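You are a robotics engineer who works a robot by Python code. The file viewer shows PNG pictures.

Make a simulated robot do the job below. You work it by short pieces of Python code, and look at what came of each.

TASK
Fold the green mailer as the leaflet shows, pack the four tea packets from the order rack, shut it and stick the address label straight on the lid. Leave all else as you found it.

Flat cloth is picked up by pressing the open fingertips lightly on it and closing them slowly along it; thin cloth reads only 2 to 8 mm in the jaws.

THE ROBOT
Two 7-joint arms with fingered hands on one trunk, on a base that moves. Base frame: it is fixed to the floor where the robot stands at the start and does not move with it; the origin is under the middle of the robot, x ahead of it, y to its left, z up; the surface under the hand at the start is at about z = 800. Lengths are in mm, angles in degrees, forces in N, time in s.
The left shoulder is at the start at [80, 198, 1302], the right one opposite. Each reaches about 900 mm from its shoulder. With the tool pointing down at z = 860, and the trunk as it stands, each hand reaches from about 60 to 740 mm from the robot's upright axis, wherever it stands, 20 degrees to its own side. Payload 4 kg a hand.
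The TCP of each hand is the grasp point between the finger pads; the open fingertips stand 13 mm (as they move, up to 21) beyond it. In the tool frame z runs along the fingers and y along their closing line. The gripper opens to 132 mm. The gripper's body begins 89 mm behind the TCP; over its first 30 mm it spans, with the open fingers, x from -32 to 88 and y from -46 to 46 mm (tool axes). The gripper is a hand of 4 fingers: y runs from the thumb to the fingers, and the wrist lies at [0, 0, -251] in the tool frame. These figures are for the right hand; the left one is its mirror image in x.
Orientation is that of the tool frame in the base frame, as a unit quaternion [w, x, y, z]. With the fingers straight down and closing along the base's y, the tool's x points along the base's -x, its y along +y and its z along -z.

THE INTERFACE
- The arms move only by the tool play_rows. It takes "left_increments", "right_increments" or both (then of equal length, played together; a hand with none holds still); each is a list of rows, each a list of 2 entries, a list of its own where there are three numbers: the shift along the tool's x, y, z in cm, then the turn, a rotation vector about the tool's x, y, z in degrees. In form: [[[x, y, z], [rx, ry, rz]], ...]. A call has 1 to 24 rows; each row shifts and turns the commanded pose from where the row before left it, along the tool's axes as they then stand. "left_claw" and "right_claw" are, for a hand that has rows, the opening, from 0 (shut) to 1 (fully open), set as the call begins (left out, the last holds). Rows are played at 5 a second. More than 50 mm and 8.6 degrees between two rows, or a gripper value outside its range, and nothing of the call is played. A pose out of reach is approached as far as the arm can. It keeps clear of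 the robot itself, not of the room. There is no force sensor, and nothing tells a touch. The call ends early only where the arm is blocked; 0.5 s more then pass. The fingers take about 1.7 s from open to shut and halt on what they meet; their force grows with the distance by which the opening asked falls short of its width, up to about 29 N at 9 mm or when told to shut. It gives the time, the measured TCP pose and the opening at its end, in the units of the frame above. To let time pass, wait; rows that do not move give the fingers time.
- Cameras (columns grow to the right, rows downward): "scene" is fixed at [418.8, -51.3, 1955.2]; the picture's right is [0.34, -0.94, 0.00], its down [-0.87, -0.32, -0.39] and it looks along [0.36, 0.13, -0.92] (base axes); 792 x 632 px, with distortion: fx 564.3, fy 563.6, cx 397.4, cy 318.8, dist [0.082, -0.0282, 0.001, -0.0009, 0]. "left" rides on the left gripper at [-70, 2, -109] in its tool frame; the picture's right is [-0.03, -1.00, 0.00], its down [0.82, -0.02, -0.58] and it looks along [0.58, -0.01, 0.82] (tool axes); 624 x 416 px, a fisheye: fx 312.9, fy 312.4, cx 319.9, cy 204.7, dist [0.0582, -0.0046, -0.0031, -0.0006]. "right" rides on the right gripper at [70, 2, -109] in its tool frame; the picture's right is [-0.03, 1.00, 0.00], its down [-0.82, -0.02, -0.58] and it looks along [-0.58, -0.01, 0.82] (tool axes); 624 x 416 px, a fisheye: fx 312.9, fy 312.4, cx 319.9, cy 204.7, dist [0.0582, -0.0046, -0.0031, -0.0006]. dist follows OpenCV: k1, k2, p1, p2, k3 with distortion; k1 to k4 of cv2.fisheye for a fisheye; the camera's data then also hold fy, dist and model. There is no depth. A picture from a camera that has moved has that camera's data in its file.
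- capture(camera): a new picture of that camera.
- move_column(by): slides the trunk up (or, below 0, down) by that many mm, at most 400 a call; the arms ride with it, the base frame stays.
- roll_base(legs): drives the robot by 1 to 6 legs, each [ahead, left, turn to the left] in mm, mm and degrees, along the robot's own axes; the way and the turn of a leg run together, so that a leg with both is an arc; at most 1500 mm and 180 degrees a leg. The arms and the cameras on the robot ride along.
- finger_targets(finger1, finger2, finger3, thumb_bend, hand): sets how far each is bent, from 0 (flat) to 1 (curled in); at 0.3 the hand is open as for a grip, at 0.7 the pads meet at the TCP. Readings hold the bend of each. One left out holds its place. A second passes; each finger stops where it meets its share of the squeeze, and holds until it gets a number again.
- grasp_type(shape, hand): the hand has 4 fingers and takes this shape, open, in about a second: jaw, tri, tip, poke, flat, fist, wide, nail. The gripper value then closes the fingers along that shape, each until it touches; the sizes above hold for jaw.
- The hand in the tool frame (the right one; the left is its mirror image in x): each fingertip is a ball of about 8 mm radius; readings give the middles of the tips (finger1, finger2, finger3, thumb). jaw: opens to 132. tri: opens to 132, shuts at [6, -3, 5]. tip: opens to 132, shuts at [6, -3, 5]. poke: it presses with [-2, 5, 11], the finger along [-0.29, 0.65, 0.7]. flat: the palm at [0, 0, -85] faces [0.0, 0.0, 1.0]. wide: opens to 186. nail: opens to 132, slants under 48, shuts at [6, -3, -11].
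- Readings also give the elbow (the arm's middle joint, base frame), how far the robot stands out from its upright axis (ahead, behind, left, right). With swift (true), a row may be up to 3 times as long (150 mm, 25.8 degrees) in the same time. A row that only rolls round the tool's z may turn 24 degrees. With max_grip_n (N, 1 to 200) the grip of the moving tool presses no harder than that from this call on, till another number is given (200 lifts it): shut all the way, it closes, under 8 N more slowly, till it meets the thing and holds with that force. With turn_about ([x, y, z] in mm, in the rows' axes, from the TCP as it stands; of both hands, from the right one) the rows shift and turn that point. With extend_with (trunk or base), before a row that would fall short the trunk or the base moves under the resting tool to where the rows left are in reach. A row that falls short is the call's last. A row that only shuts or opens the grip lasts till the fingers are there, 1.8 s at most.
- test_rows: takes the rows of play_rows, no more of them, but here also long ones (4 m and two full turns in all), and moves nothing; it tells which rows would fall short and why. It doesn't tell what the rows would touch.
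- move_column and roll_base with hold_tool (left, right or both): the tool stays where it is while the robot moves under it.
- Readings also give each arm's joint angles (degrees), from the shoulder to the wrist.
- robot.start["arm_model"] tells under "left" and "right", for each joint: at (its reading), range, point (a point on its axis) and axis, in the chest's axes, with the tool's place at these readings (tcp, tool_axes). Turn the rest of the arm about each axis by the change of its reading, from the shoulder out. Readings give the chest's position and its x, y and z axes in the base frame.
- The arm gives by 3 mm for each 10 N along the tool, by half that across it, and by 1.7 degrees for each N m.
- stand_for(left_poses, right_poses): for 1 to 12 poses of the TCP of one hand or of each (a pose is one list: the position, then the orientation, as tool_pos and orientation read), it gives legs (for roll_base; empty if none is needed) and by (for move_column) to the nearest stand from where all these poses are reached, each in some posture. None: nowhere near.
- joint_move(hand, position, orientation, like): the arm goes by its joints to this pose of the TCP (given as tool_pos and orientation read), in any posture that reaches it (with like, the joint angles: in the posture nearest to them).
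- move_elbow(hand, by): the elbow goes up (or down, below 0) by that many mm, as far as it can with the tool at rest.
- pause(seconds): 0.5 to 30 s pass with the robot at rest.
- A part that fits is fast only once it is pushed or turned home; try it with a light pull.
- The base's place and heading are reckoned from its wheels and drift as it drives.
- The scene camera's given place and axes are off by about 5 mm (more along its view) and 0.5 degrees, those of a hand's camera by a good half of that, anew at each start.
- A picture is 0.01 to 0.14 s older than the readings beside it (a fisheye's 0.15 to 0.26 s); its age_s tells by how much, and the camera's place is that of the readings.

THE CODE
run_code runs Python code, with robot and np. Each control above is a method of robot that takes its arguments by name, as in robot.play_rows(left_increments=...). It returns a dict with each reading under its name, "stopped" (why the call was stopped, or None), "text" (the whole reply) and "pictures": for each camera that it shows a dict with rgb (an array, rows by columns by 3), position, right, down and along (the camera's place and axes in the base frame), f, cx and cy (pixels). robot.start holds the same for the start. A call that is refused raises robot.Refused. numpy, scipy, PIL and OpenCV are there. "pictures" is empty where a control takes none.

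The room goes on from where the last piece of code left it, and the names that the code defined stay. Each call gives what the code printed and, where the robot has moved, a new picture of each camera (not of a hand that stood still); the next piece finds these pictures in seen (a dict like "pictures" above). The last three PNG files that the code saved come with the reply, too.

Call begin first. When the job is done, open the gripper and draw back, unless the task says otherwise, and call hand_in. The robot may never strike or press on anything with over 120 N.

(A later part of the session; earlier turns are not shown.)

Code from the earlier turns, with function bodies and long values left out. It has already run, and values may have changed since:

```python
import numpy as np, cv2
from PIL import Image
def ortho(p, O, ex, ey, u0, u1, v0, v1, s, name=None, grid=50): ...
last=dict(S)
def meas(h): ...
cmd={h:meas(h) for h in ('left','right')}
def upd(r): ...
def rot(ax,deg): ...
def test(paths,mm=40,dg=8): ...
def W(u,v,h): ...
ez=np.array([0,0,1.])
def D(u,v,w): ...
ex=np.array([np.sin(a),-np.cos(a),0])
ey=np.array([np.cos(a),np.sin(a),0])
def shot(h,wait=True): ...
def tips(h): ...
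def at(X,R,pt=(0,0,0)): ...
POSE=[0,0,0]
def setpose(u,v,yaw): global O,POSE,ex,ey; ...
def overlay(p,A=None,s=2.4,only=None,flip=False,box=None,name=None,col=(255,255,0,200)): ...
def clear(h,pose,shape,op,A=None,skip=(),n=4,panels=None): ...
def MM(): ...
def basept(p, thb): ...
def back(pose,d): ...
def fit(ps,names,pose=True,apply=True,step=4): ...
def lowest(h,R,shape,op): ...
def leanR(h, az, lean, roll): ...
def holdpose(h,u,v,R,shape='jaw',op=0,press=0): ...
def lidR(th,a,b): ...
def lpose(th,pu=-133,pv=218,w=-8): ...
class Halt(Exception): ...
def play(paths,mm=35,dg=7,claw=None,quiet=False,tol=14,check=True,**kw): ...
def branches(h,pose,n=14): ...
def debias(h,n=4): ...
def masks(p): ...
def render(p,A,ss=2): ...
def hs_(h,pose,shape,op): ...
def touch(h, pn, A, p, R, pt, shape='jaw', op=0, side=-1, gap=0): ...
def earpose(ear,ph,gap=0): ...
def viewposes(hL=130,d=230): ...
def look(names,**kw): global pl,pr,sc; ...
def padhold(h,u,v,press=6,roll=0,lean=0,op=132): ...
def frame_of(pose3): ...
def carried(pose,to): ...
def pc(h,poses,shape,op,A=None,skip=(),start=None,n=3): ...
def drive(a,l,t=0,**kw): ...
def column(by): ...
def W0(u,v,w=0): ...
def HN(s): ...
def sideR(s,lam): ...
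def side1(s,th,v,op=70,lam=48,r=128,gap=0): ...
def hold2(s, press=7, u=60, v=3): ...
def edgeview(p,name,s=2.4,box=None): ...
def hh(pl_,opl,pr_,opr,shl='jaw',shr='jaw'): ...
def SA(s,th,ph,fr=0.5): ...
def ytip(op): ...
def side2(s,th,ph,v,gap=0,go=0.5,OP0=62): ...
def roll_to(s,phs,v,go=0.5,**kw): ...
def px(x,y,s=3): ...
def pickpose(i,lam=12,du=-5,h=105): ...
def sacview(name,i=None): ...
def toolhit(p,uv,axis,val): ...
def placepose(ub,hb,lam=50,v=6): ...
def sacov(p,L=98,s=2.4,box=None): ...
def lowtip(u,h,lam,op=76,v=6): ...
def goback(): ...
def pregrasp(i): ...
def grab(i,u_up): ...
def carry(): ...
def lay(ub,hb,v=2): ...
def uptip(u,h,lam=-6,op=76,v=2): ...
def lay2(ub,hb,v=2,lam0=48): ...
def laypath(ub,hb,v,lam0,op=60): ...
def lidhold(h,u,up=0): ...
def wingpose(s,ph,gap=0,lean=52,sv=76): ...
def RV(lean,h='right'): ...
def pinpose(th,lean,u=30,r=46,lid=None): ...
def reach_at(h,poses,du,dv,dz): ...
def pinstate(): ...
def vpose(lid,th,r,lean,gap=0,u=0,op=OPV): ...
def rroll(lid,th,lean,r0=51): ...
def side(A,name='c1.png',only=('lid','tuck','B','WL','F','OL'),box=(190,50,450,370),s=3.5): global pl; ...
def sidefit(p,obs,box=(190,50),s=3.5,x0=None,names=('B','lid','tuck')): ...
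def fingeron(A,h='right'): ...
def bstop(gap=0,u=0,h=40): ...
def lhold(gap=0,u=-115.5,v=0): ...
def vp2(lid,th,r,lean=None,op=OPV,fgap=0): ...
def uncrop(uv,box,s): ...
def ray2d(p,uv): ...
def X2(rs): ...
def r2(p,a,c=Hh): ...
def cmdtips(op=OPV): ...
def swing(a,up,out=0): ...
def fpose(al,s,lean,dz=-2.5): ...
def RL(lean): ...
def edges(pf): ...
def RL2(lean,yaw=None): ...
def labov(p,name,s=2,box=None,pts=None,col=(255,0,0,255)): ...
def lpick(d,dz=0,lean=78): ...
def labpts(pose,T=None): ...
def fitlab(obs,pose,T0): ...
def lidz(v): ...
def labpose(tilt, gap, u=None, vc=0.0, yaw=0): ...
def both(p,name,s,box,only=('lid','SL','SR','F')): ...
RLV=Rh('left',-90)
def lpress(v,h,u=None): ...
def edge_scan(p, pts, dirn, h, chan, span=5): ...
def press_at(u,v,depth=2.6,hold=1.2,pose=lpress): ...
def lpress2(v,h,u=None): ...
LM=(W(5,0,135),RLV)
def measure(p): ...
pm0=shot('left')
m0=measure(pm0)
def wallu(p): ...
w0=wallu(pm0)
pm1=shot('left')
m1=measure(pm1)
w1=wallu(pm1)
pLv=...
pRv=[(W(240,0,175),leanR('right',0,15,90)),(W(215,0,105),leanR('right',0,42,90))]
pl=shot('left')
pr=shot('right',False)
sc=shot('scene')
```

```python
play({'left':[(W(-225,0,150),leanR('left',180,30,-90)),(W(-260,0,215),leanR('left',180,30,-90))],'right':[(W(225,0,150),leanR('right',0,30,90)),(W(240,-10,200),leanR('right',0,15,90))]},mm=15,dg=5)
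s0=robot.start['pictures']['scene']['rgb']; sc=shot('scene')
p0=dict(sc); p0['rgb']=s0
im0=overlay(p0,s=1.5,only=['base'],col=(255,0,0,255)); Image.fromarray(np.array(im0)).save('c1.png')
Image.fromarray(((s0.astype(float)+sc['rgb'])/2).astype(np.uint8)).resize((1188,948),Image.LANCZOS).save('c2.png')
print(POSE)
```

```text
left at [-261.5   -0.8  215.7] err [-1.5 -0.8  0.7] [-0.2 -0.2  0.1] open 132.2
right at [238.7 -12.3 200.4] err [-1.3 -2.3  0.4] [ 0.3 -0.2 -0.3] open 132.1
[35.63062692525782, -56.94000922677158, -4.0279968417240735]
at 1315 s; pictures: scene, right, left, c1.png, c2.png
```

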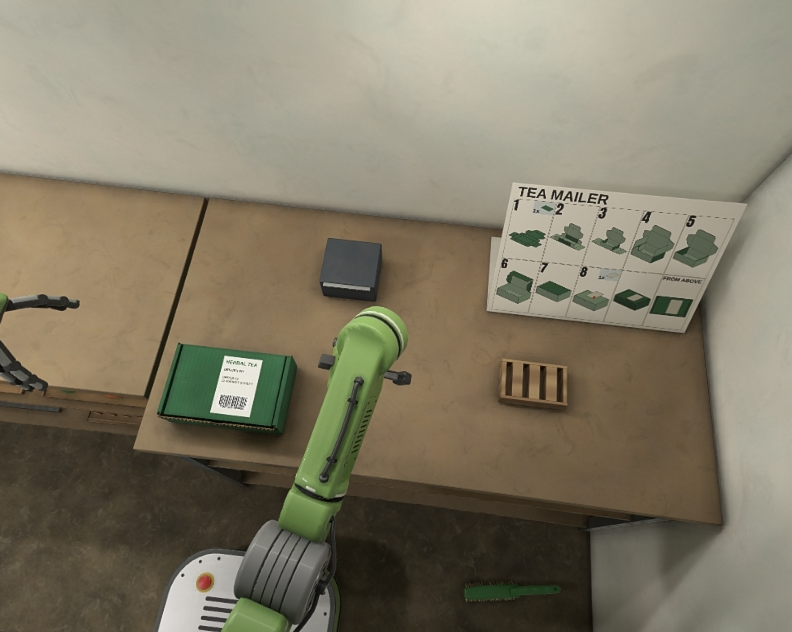

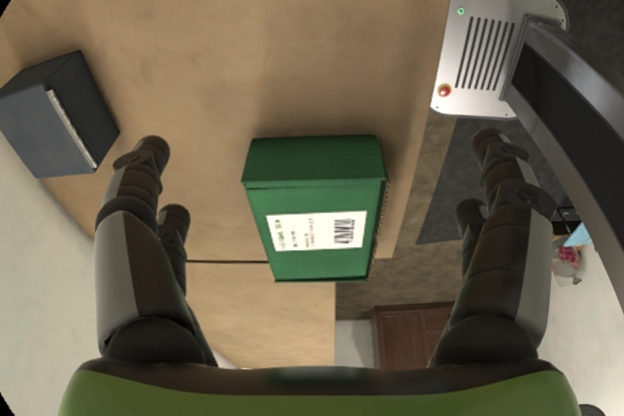

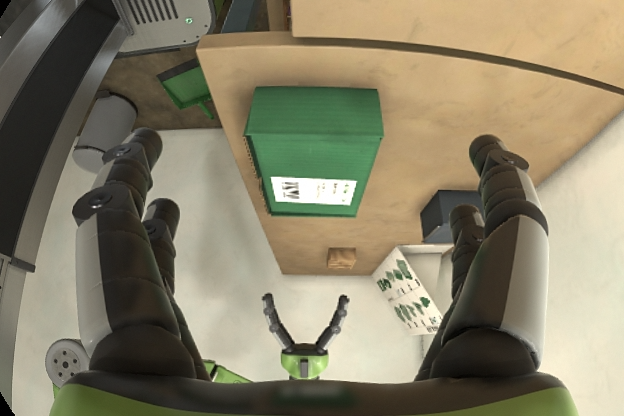

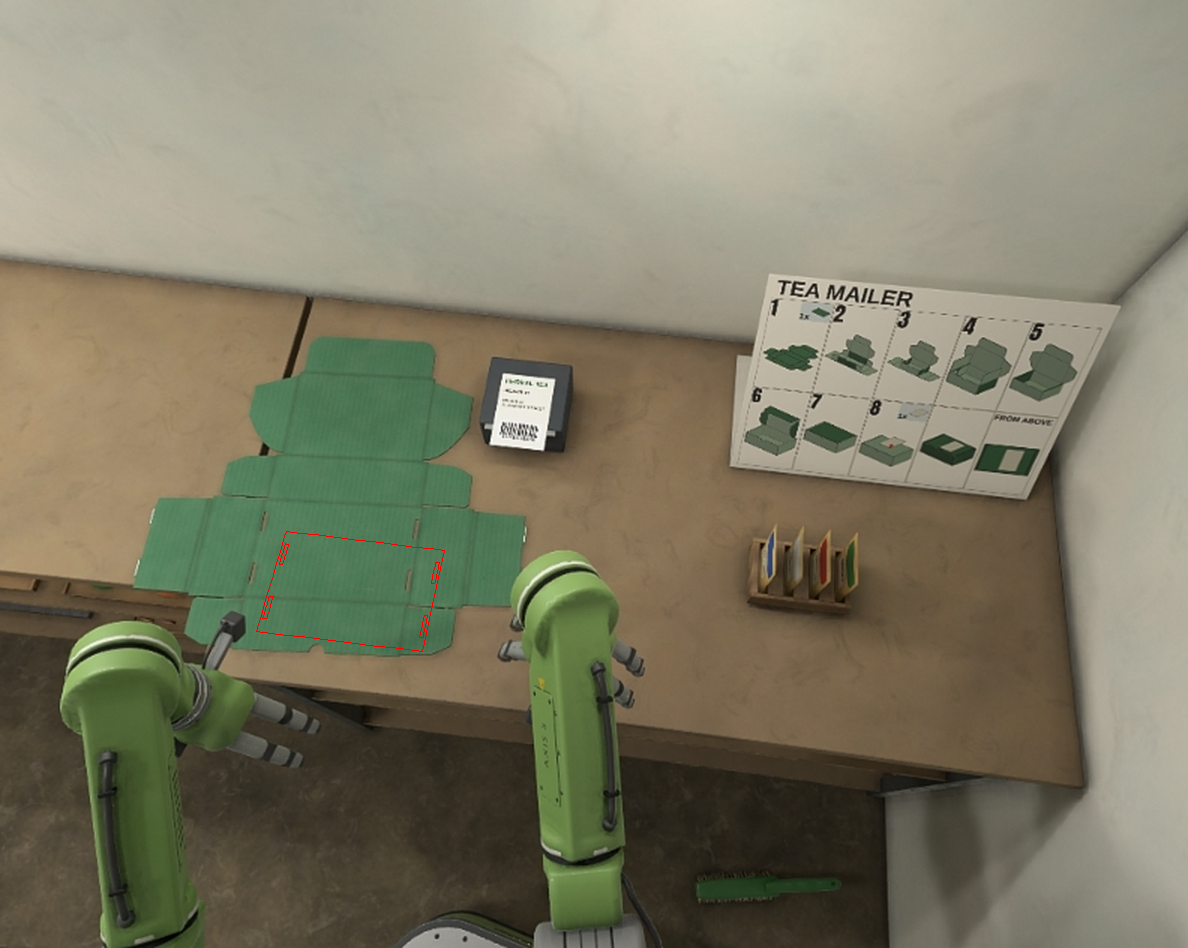

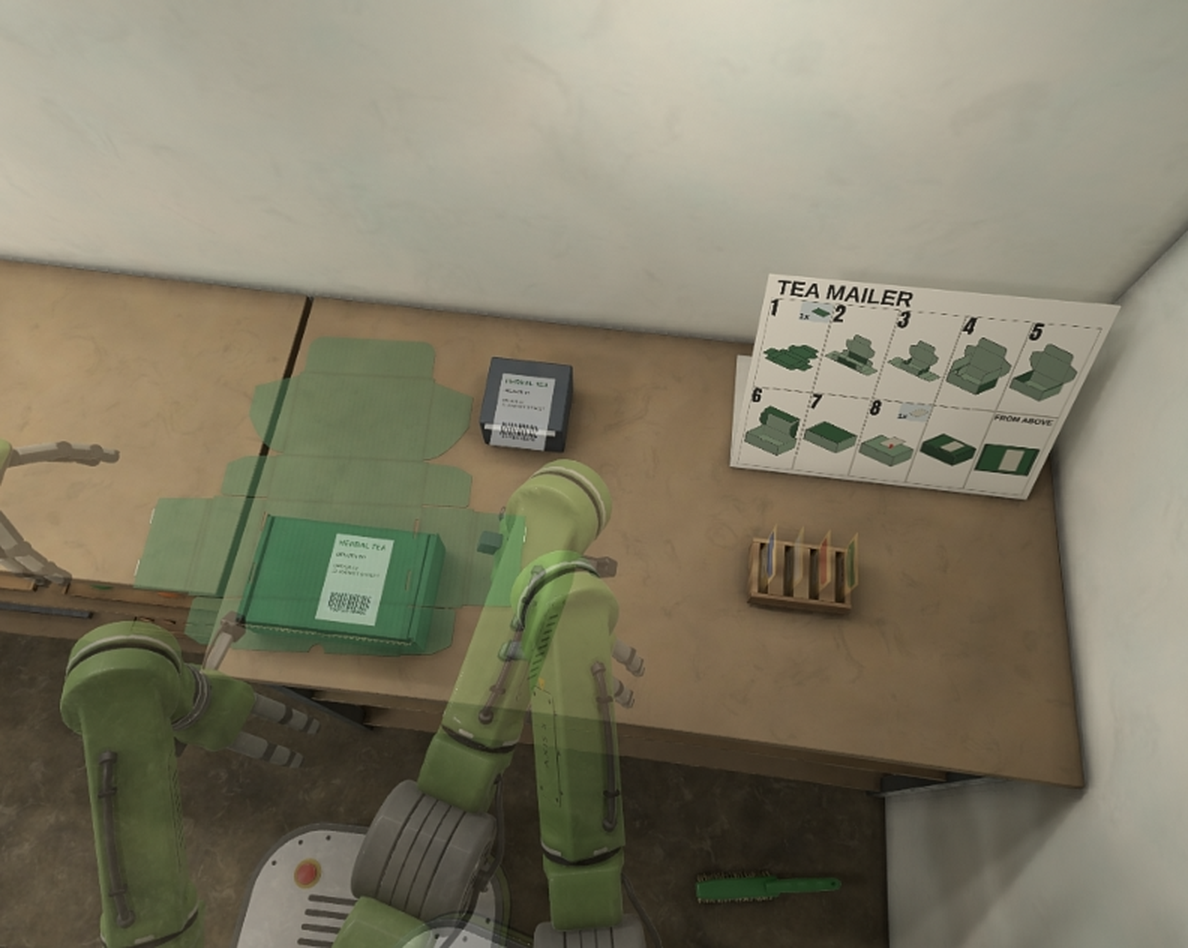

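```python
RP=leanR('right',-90,22,0)
print((MM().T@RP).round(2))
xs=np.sign((MM().T@RP[:,0])[1])*18
def pushp(v,u=0,h=36): return at(W(u,v,h),RP,(xs,0,5))
pP=[(W(200,-70,190),leanR('right',-90,15,40)),(W(60,-125,150),RP),pushp(-112,h=80),pushp(-100),pushp(-88)]
print(pc('right',pP,'jaw',110)); print(clear('right',pushp(-83.5),'jaw',110))
print(test({'right':pP+[pushp(-35,u=-3)]}))
```

```text
[[ 0.   -1.   -0.  ]
 [-0.93 -0.    0.37]
 [-0.37  0.   -0.93]]
([(5.3, 'f2tip-F', 39), (5.3, 'f3tip-F', 39), (7.2, 'f2c-F', 39)], 40)
[(0.8, 'f2tip-F'), (0.8, 'f3tip-F'), (2.7, 'f2c-F'), (2.7, 'f3c-F')]
every row is in reach
right fingertips at the last pose, as now bent (base frame): [[525.0, 434.0, 823.0], [558.0, 441.0, 837.0], [590.0, 297.0, 837.0], [557.0, 290.0, 822.0]]
at 1315 s; pictures: scene
```

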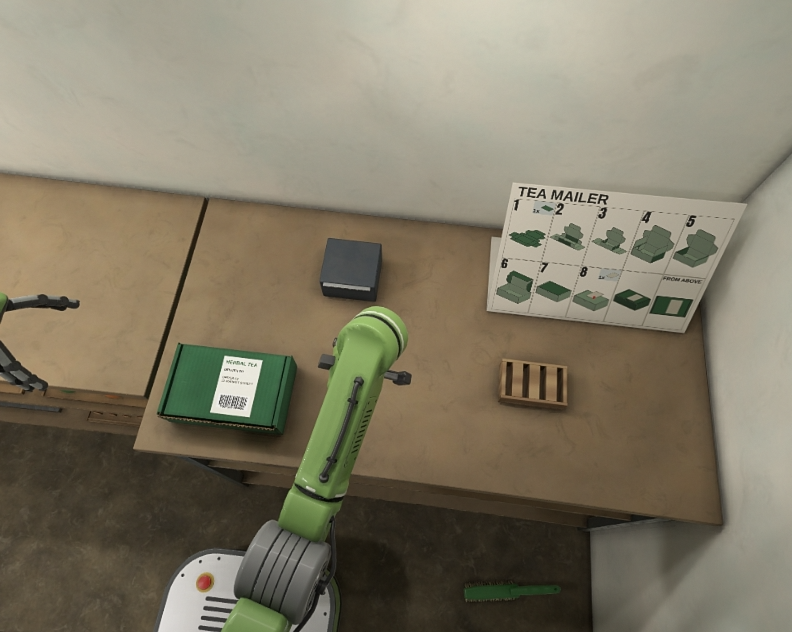

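```python
play({'right':pP},mm=15,dg=5,claw={'right':110/132})
print(tips('right'))
Pe,Re=pushp(-31,u=-14); Xc=W(-14,-31,36); Rz=rot(ez,2.5); pe=(Xc+Rz@(Pe-Xc),Rz@Re)
play({'right':[pushp(-83),pe]},mm=3,dg=1)
pb_=(pe[0]+D(0,-22,0),pe[1])
play({'right':[pb_,(pb_[0]+D(0,-10,70),pe[1])]},mm=8)
play({'right':[(pb_[0]+D(80,-10,150),pe[1]),(W(230,-20,210),leanR('right',-90,10,45)),(W(250,20,200),leanR('right',0,15,90))]},mm=18,dg=6,claw={'right':1})
play({'left':[(W(-250,45,190),leanR('left',180,25,-90))]},mm=15)
setpose(POSE[0]-10,POSE[1]+53,POSE[2]+2.5)
look(['B'])
print(POSE)
Image.fromarray(sc['rgb']).crop((135,295,320,440)).resize((1295,1015),Image.LANCZOS).save('c3.png')
```

```text
right at [  -0.7 -106.4   33.5] err [-0.7  0.2 -0.4] [-0.1  0.1 -0.2] open 109.0
[[ -63.7 -121.5   21.5]
 [ -63.7  -88.2   34.9]
 [  63.5  -88.3   35.1]
 [  61.5 -122.9   21.9]]
right at [-13.3 -50.8  34. ] err [-0.1 -1.3  0.1] [-0.1 -0.1 -0.2] open 109.1
right at [-14.4 -81.8 103.4] err [-1.2 -0.2 -0.5] [-0.1 -0.2 -0.2] open 109.0
right at [252.6  20.6 200.8] err [2.6 0.6 0.8] [-0.2 -0.1 -0.1] open 130.4
left at [-251.6   45.5  191. ] err [-1.5  0.4  1. ] [-0.2 -0.3 -0.1] open 132.2
fit {'B': (93.2, 0.4), 'u': (25.4, 0.4), 'v': (-2.0, 0.3), 'yaw': (-1.8, 0.2)}
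[25.415478330288952, -2.034955279203353, -1.8063192985392198]
at 1339 s; pictures: scene, right, left, a.png, b.png, c3.png
```

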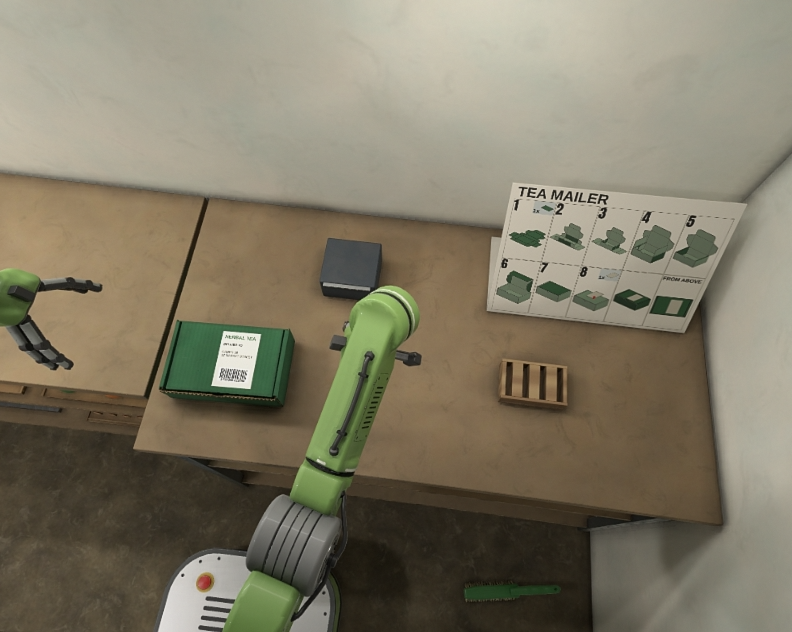

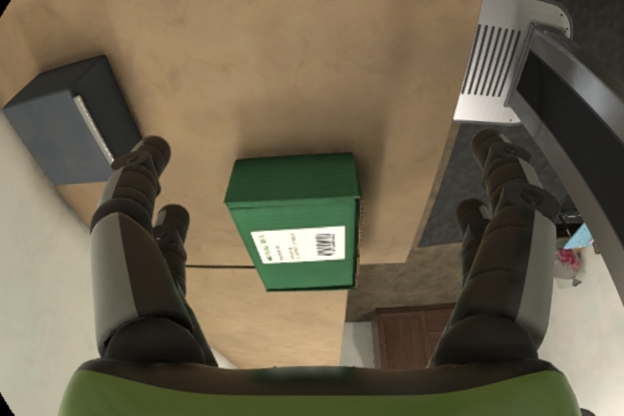

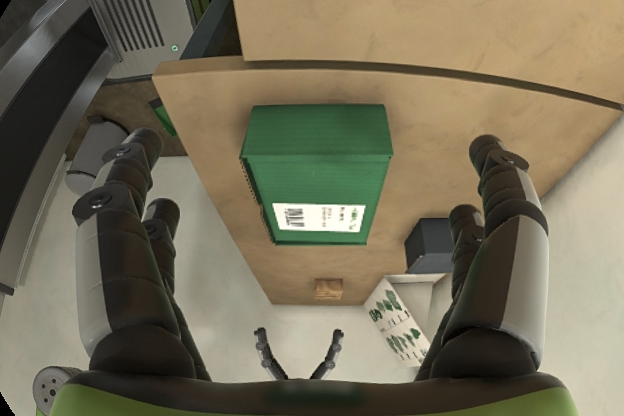

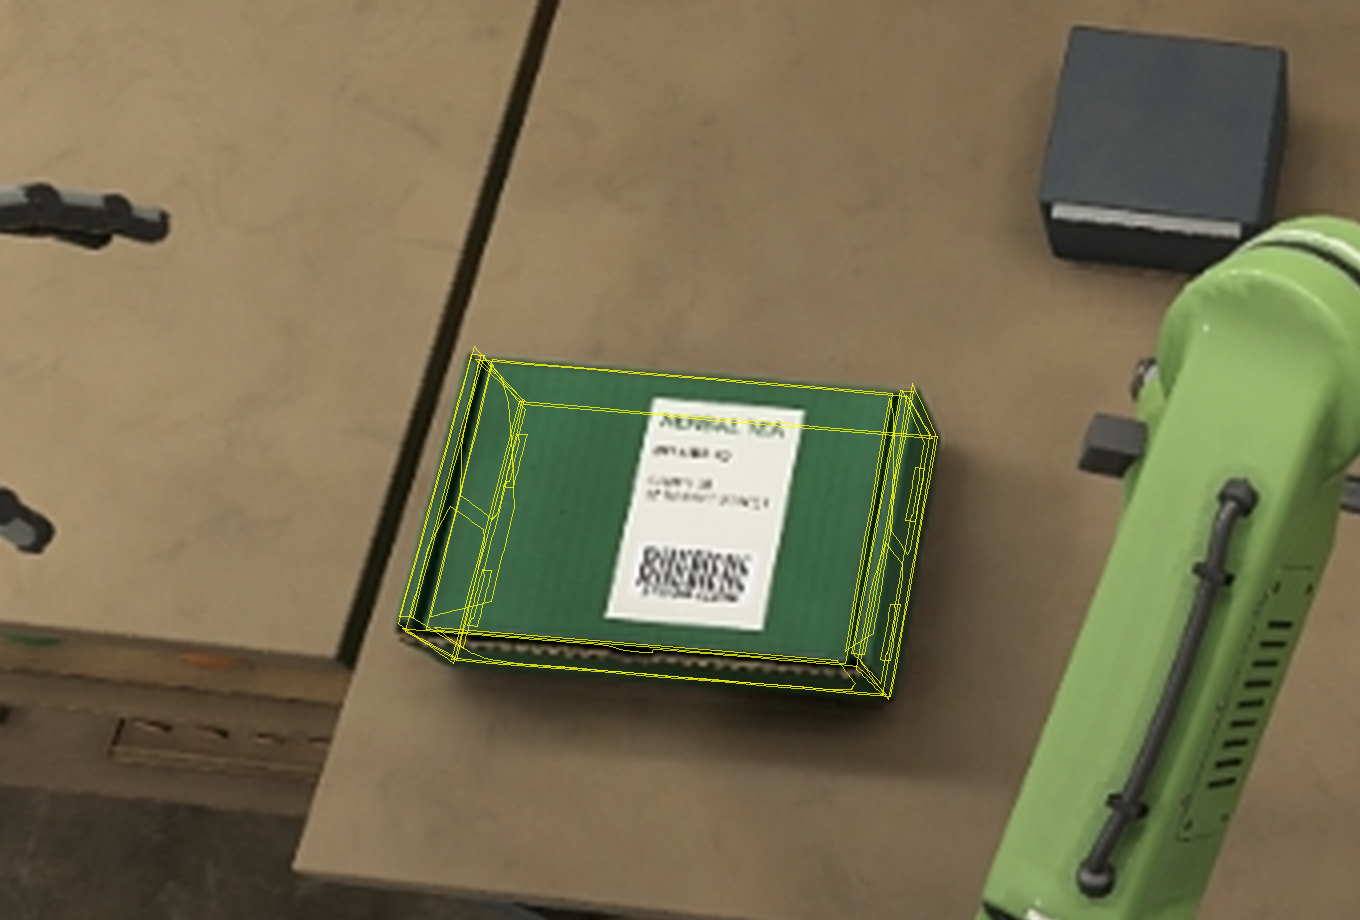

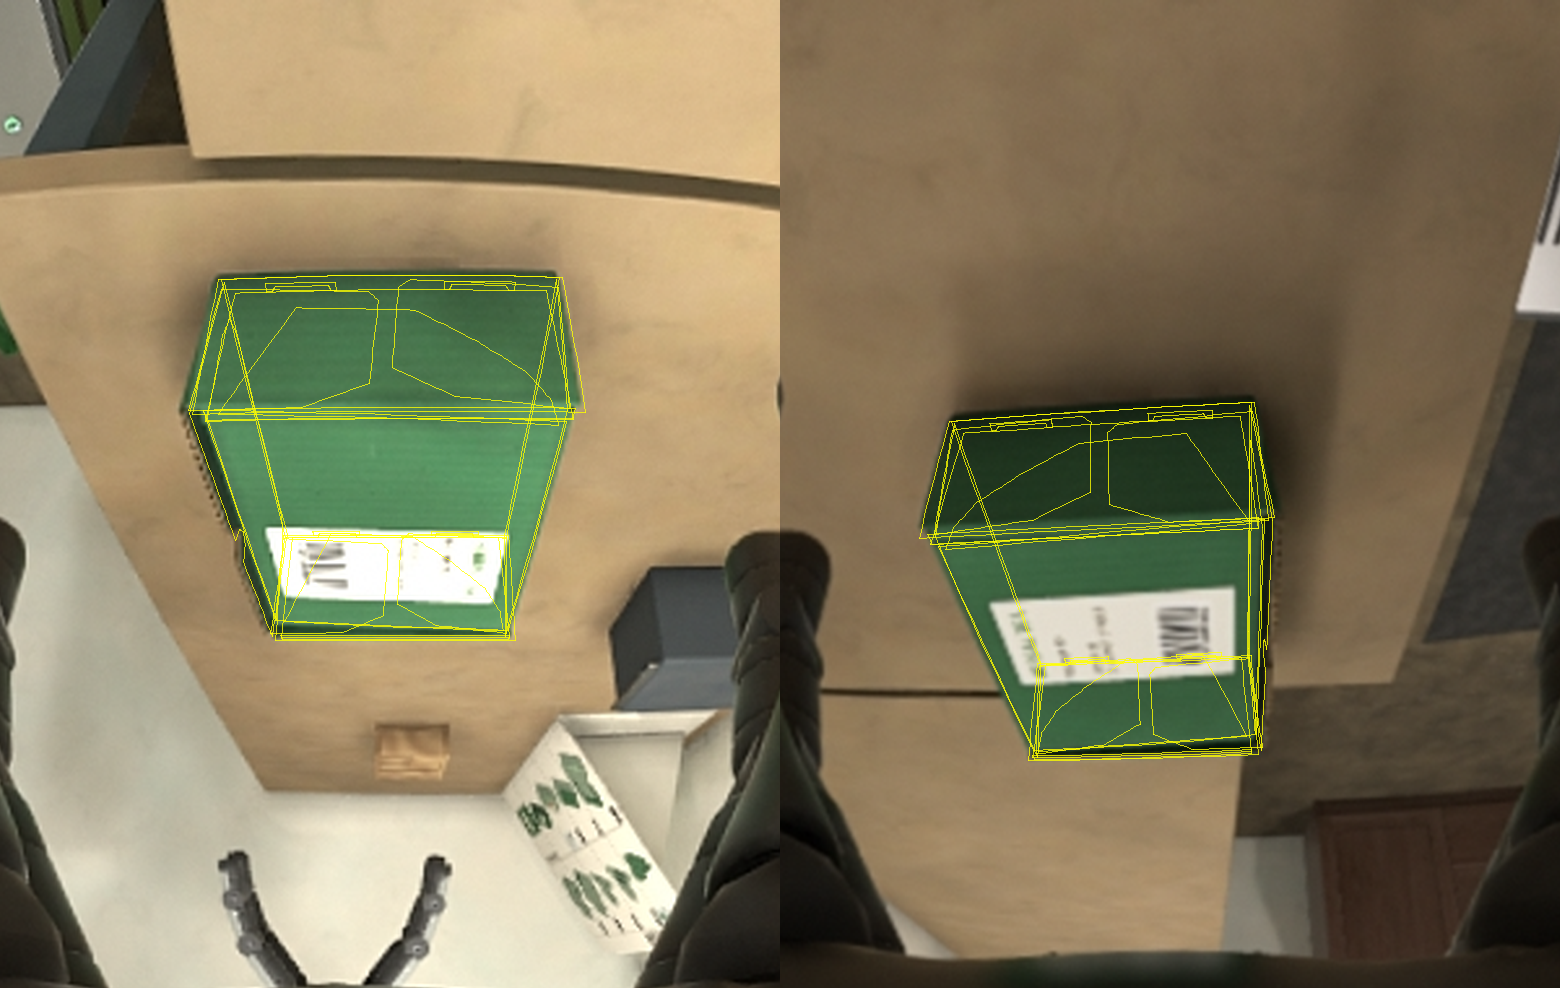

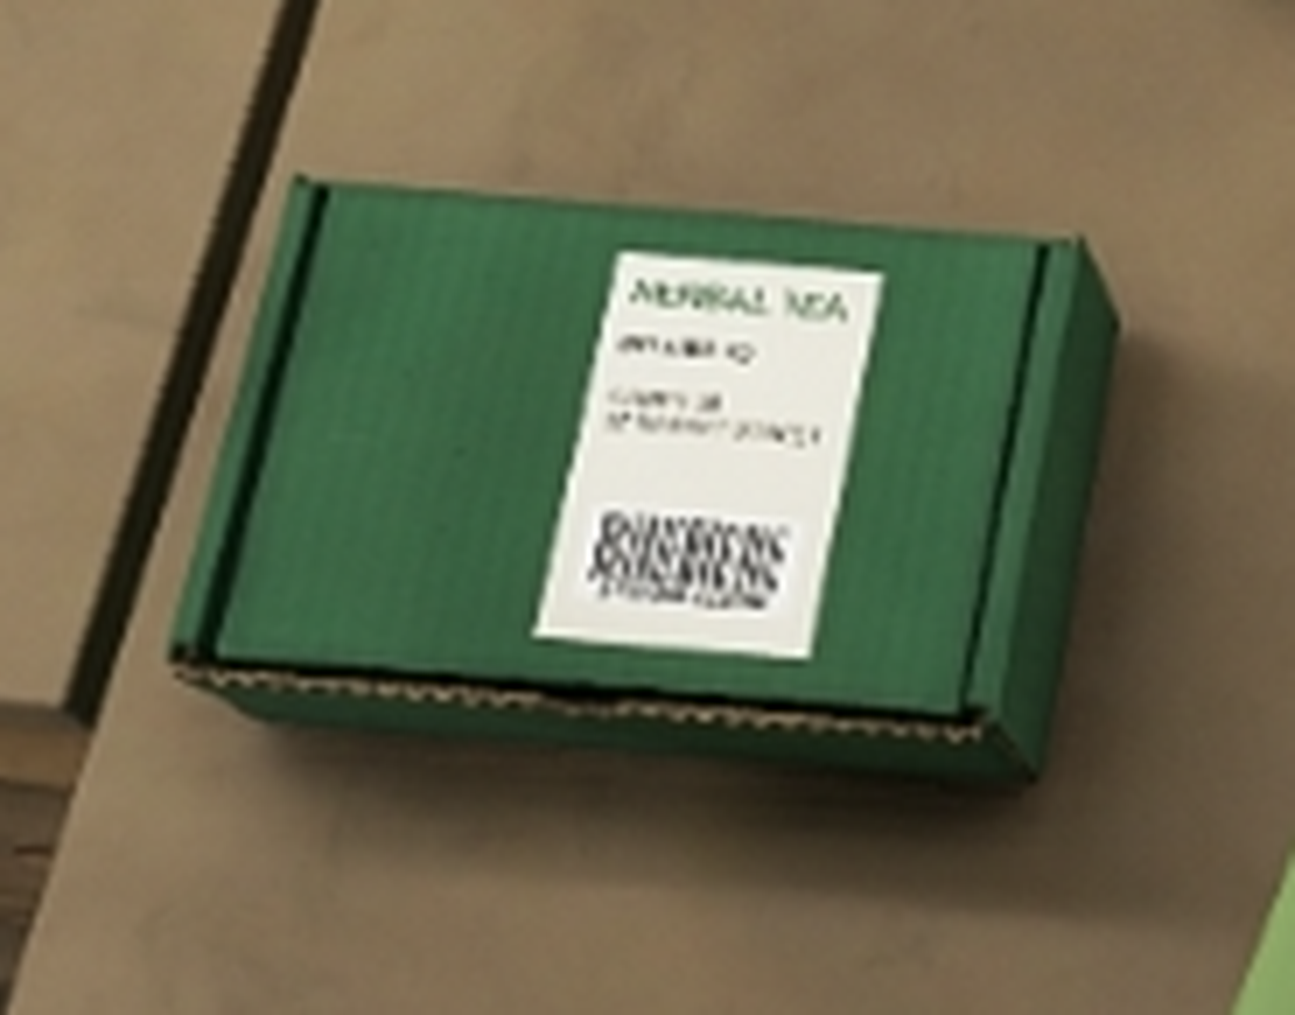

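```python
play({'right':[(W(310,-70,230),leanR('right',-45,18,90))],'left':[(W(-310,-50,220),leanR('left',200,30,-90))]},mm=15,dg=5)
upd(robot.pause(seconds=5))
sc=shot('scene'); print(last['left_opening'],last['right_opening'],clear('left',meas('left'),'jaw',132,n=1),clear('right',meas('right'),'jaw',132,n=1))
Image.fromarray(sc['rgb']).crop((135,295,320,440)).resize((925,725),Image.LANCZOS).save('c3.png')
```

```text
right at [309.8 -72.7 230.3] err [-0.2 -2.7  0.3] [-0.   0.2 -0.3] open 130.4
left at [-309.9  -51.   221.3] err [ 0.2 -1.   1.3] [ 0.1 -0.2  0.1] open 132.2
132.2 130.4 [(193.7, 'f1tip-table')] [(197.9, 'f1tip-table')]
at 1346 s; pictures: scene, right, left, c3.png
```

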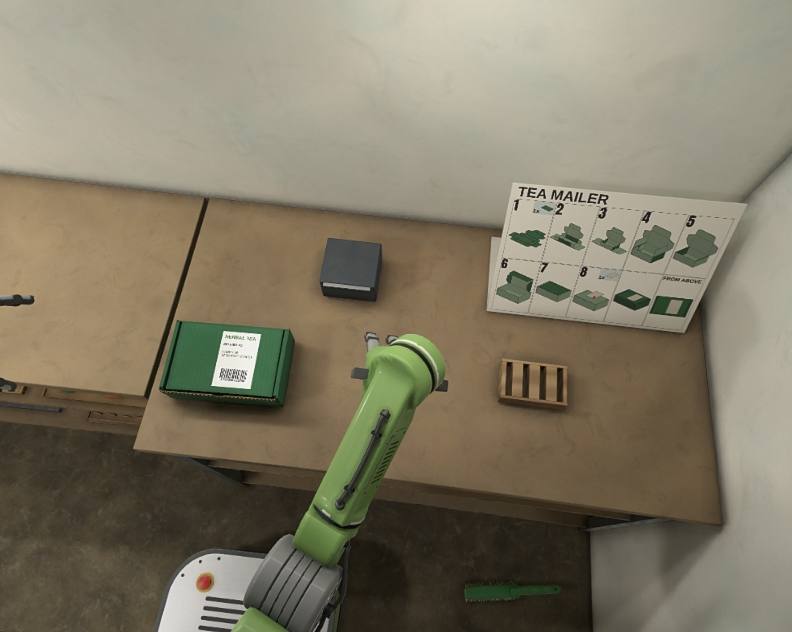

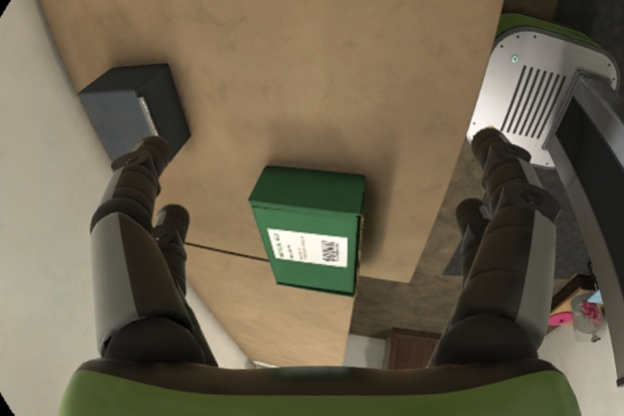

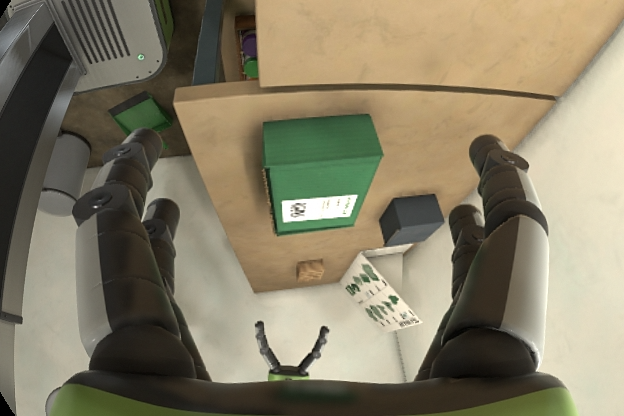

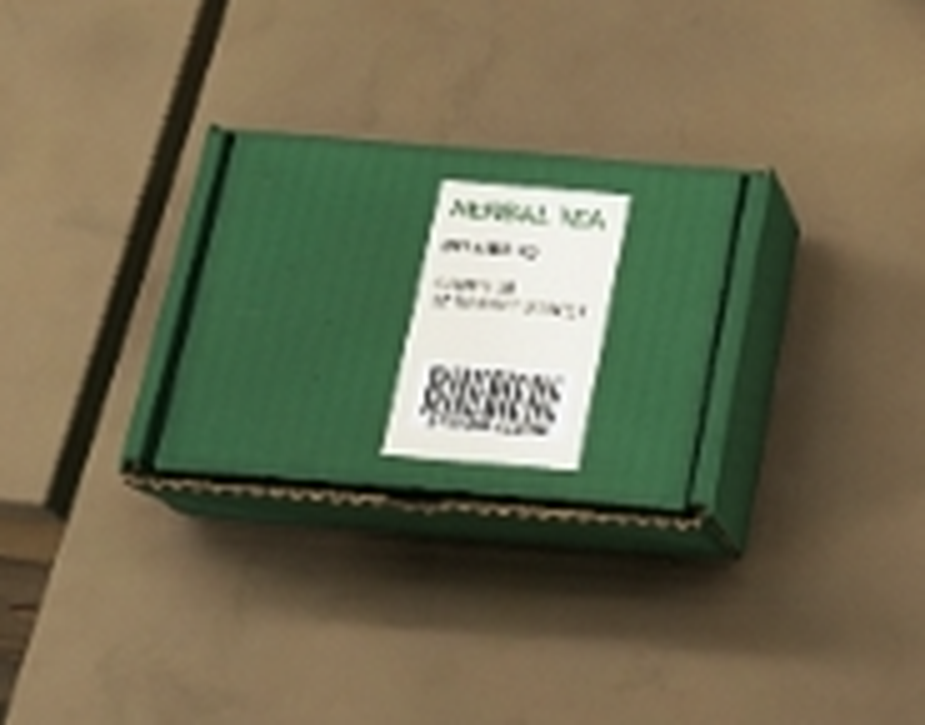

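Request:
hand_in()

```text
Handed in.
```

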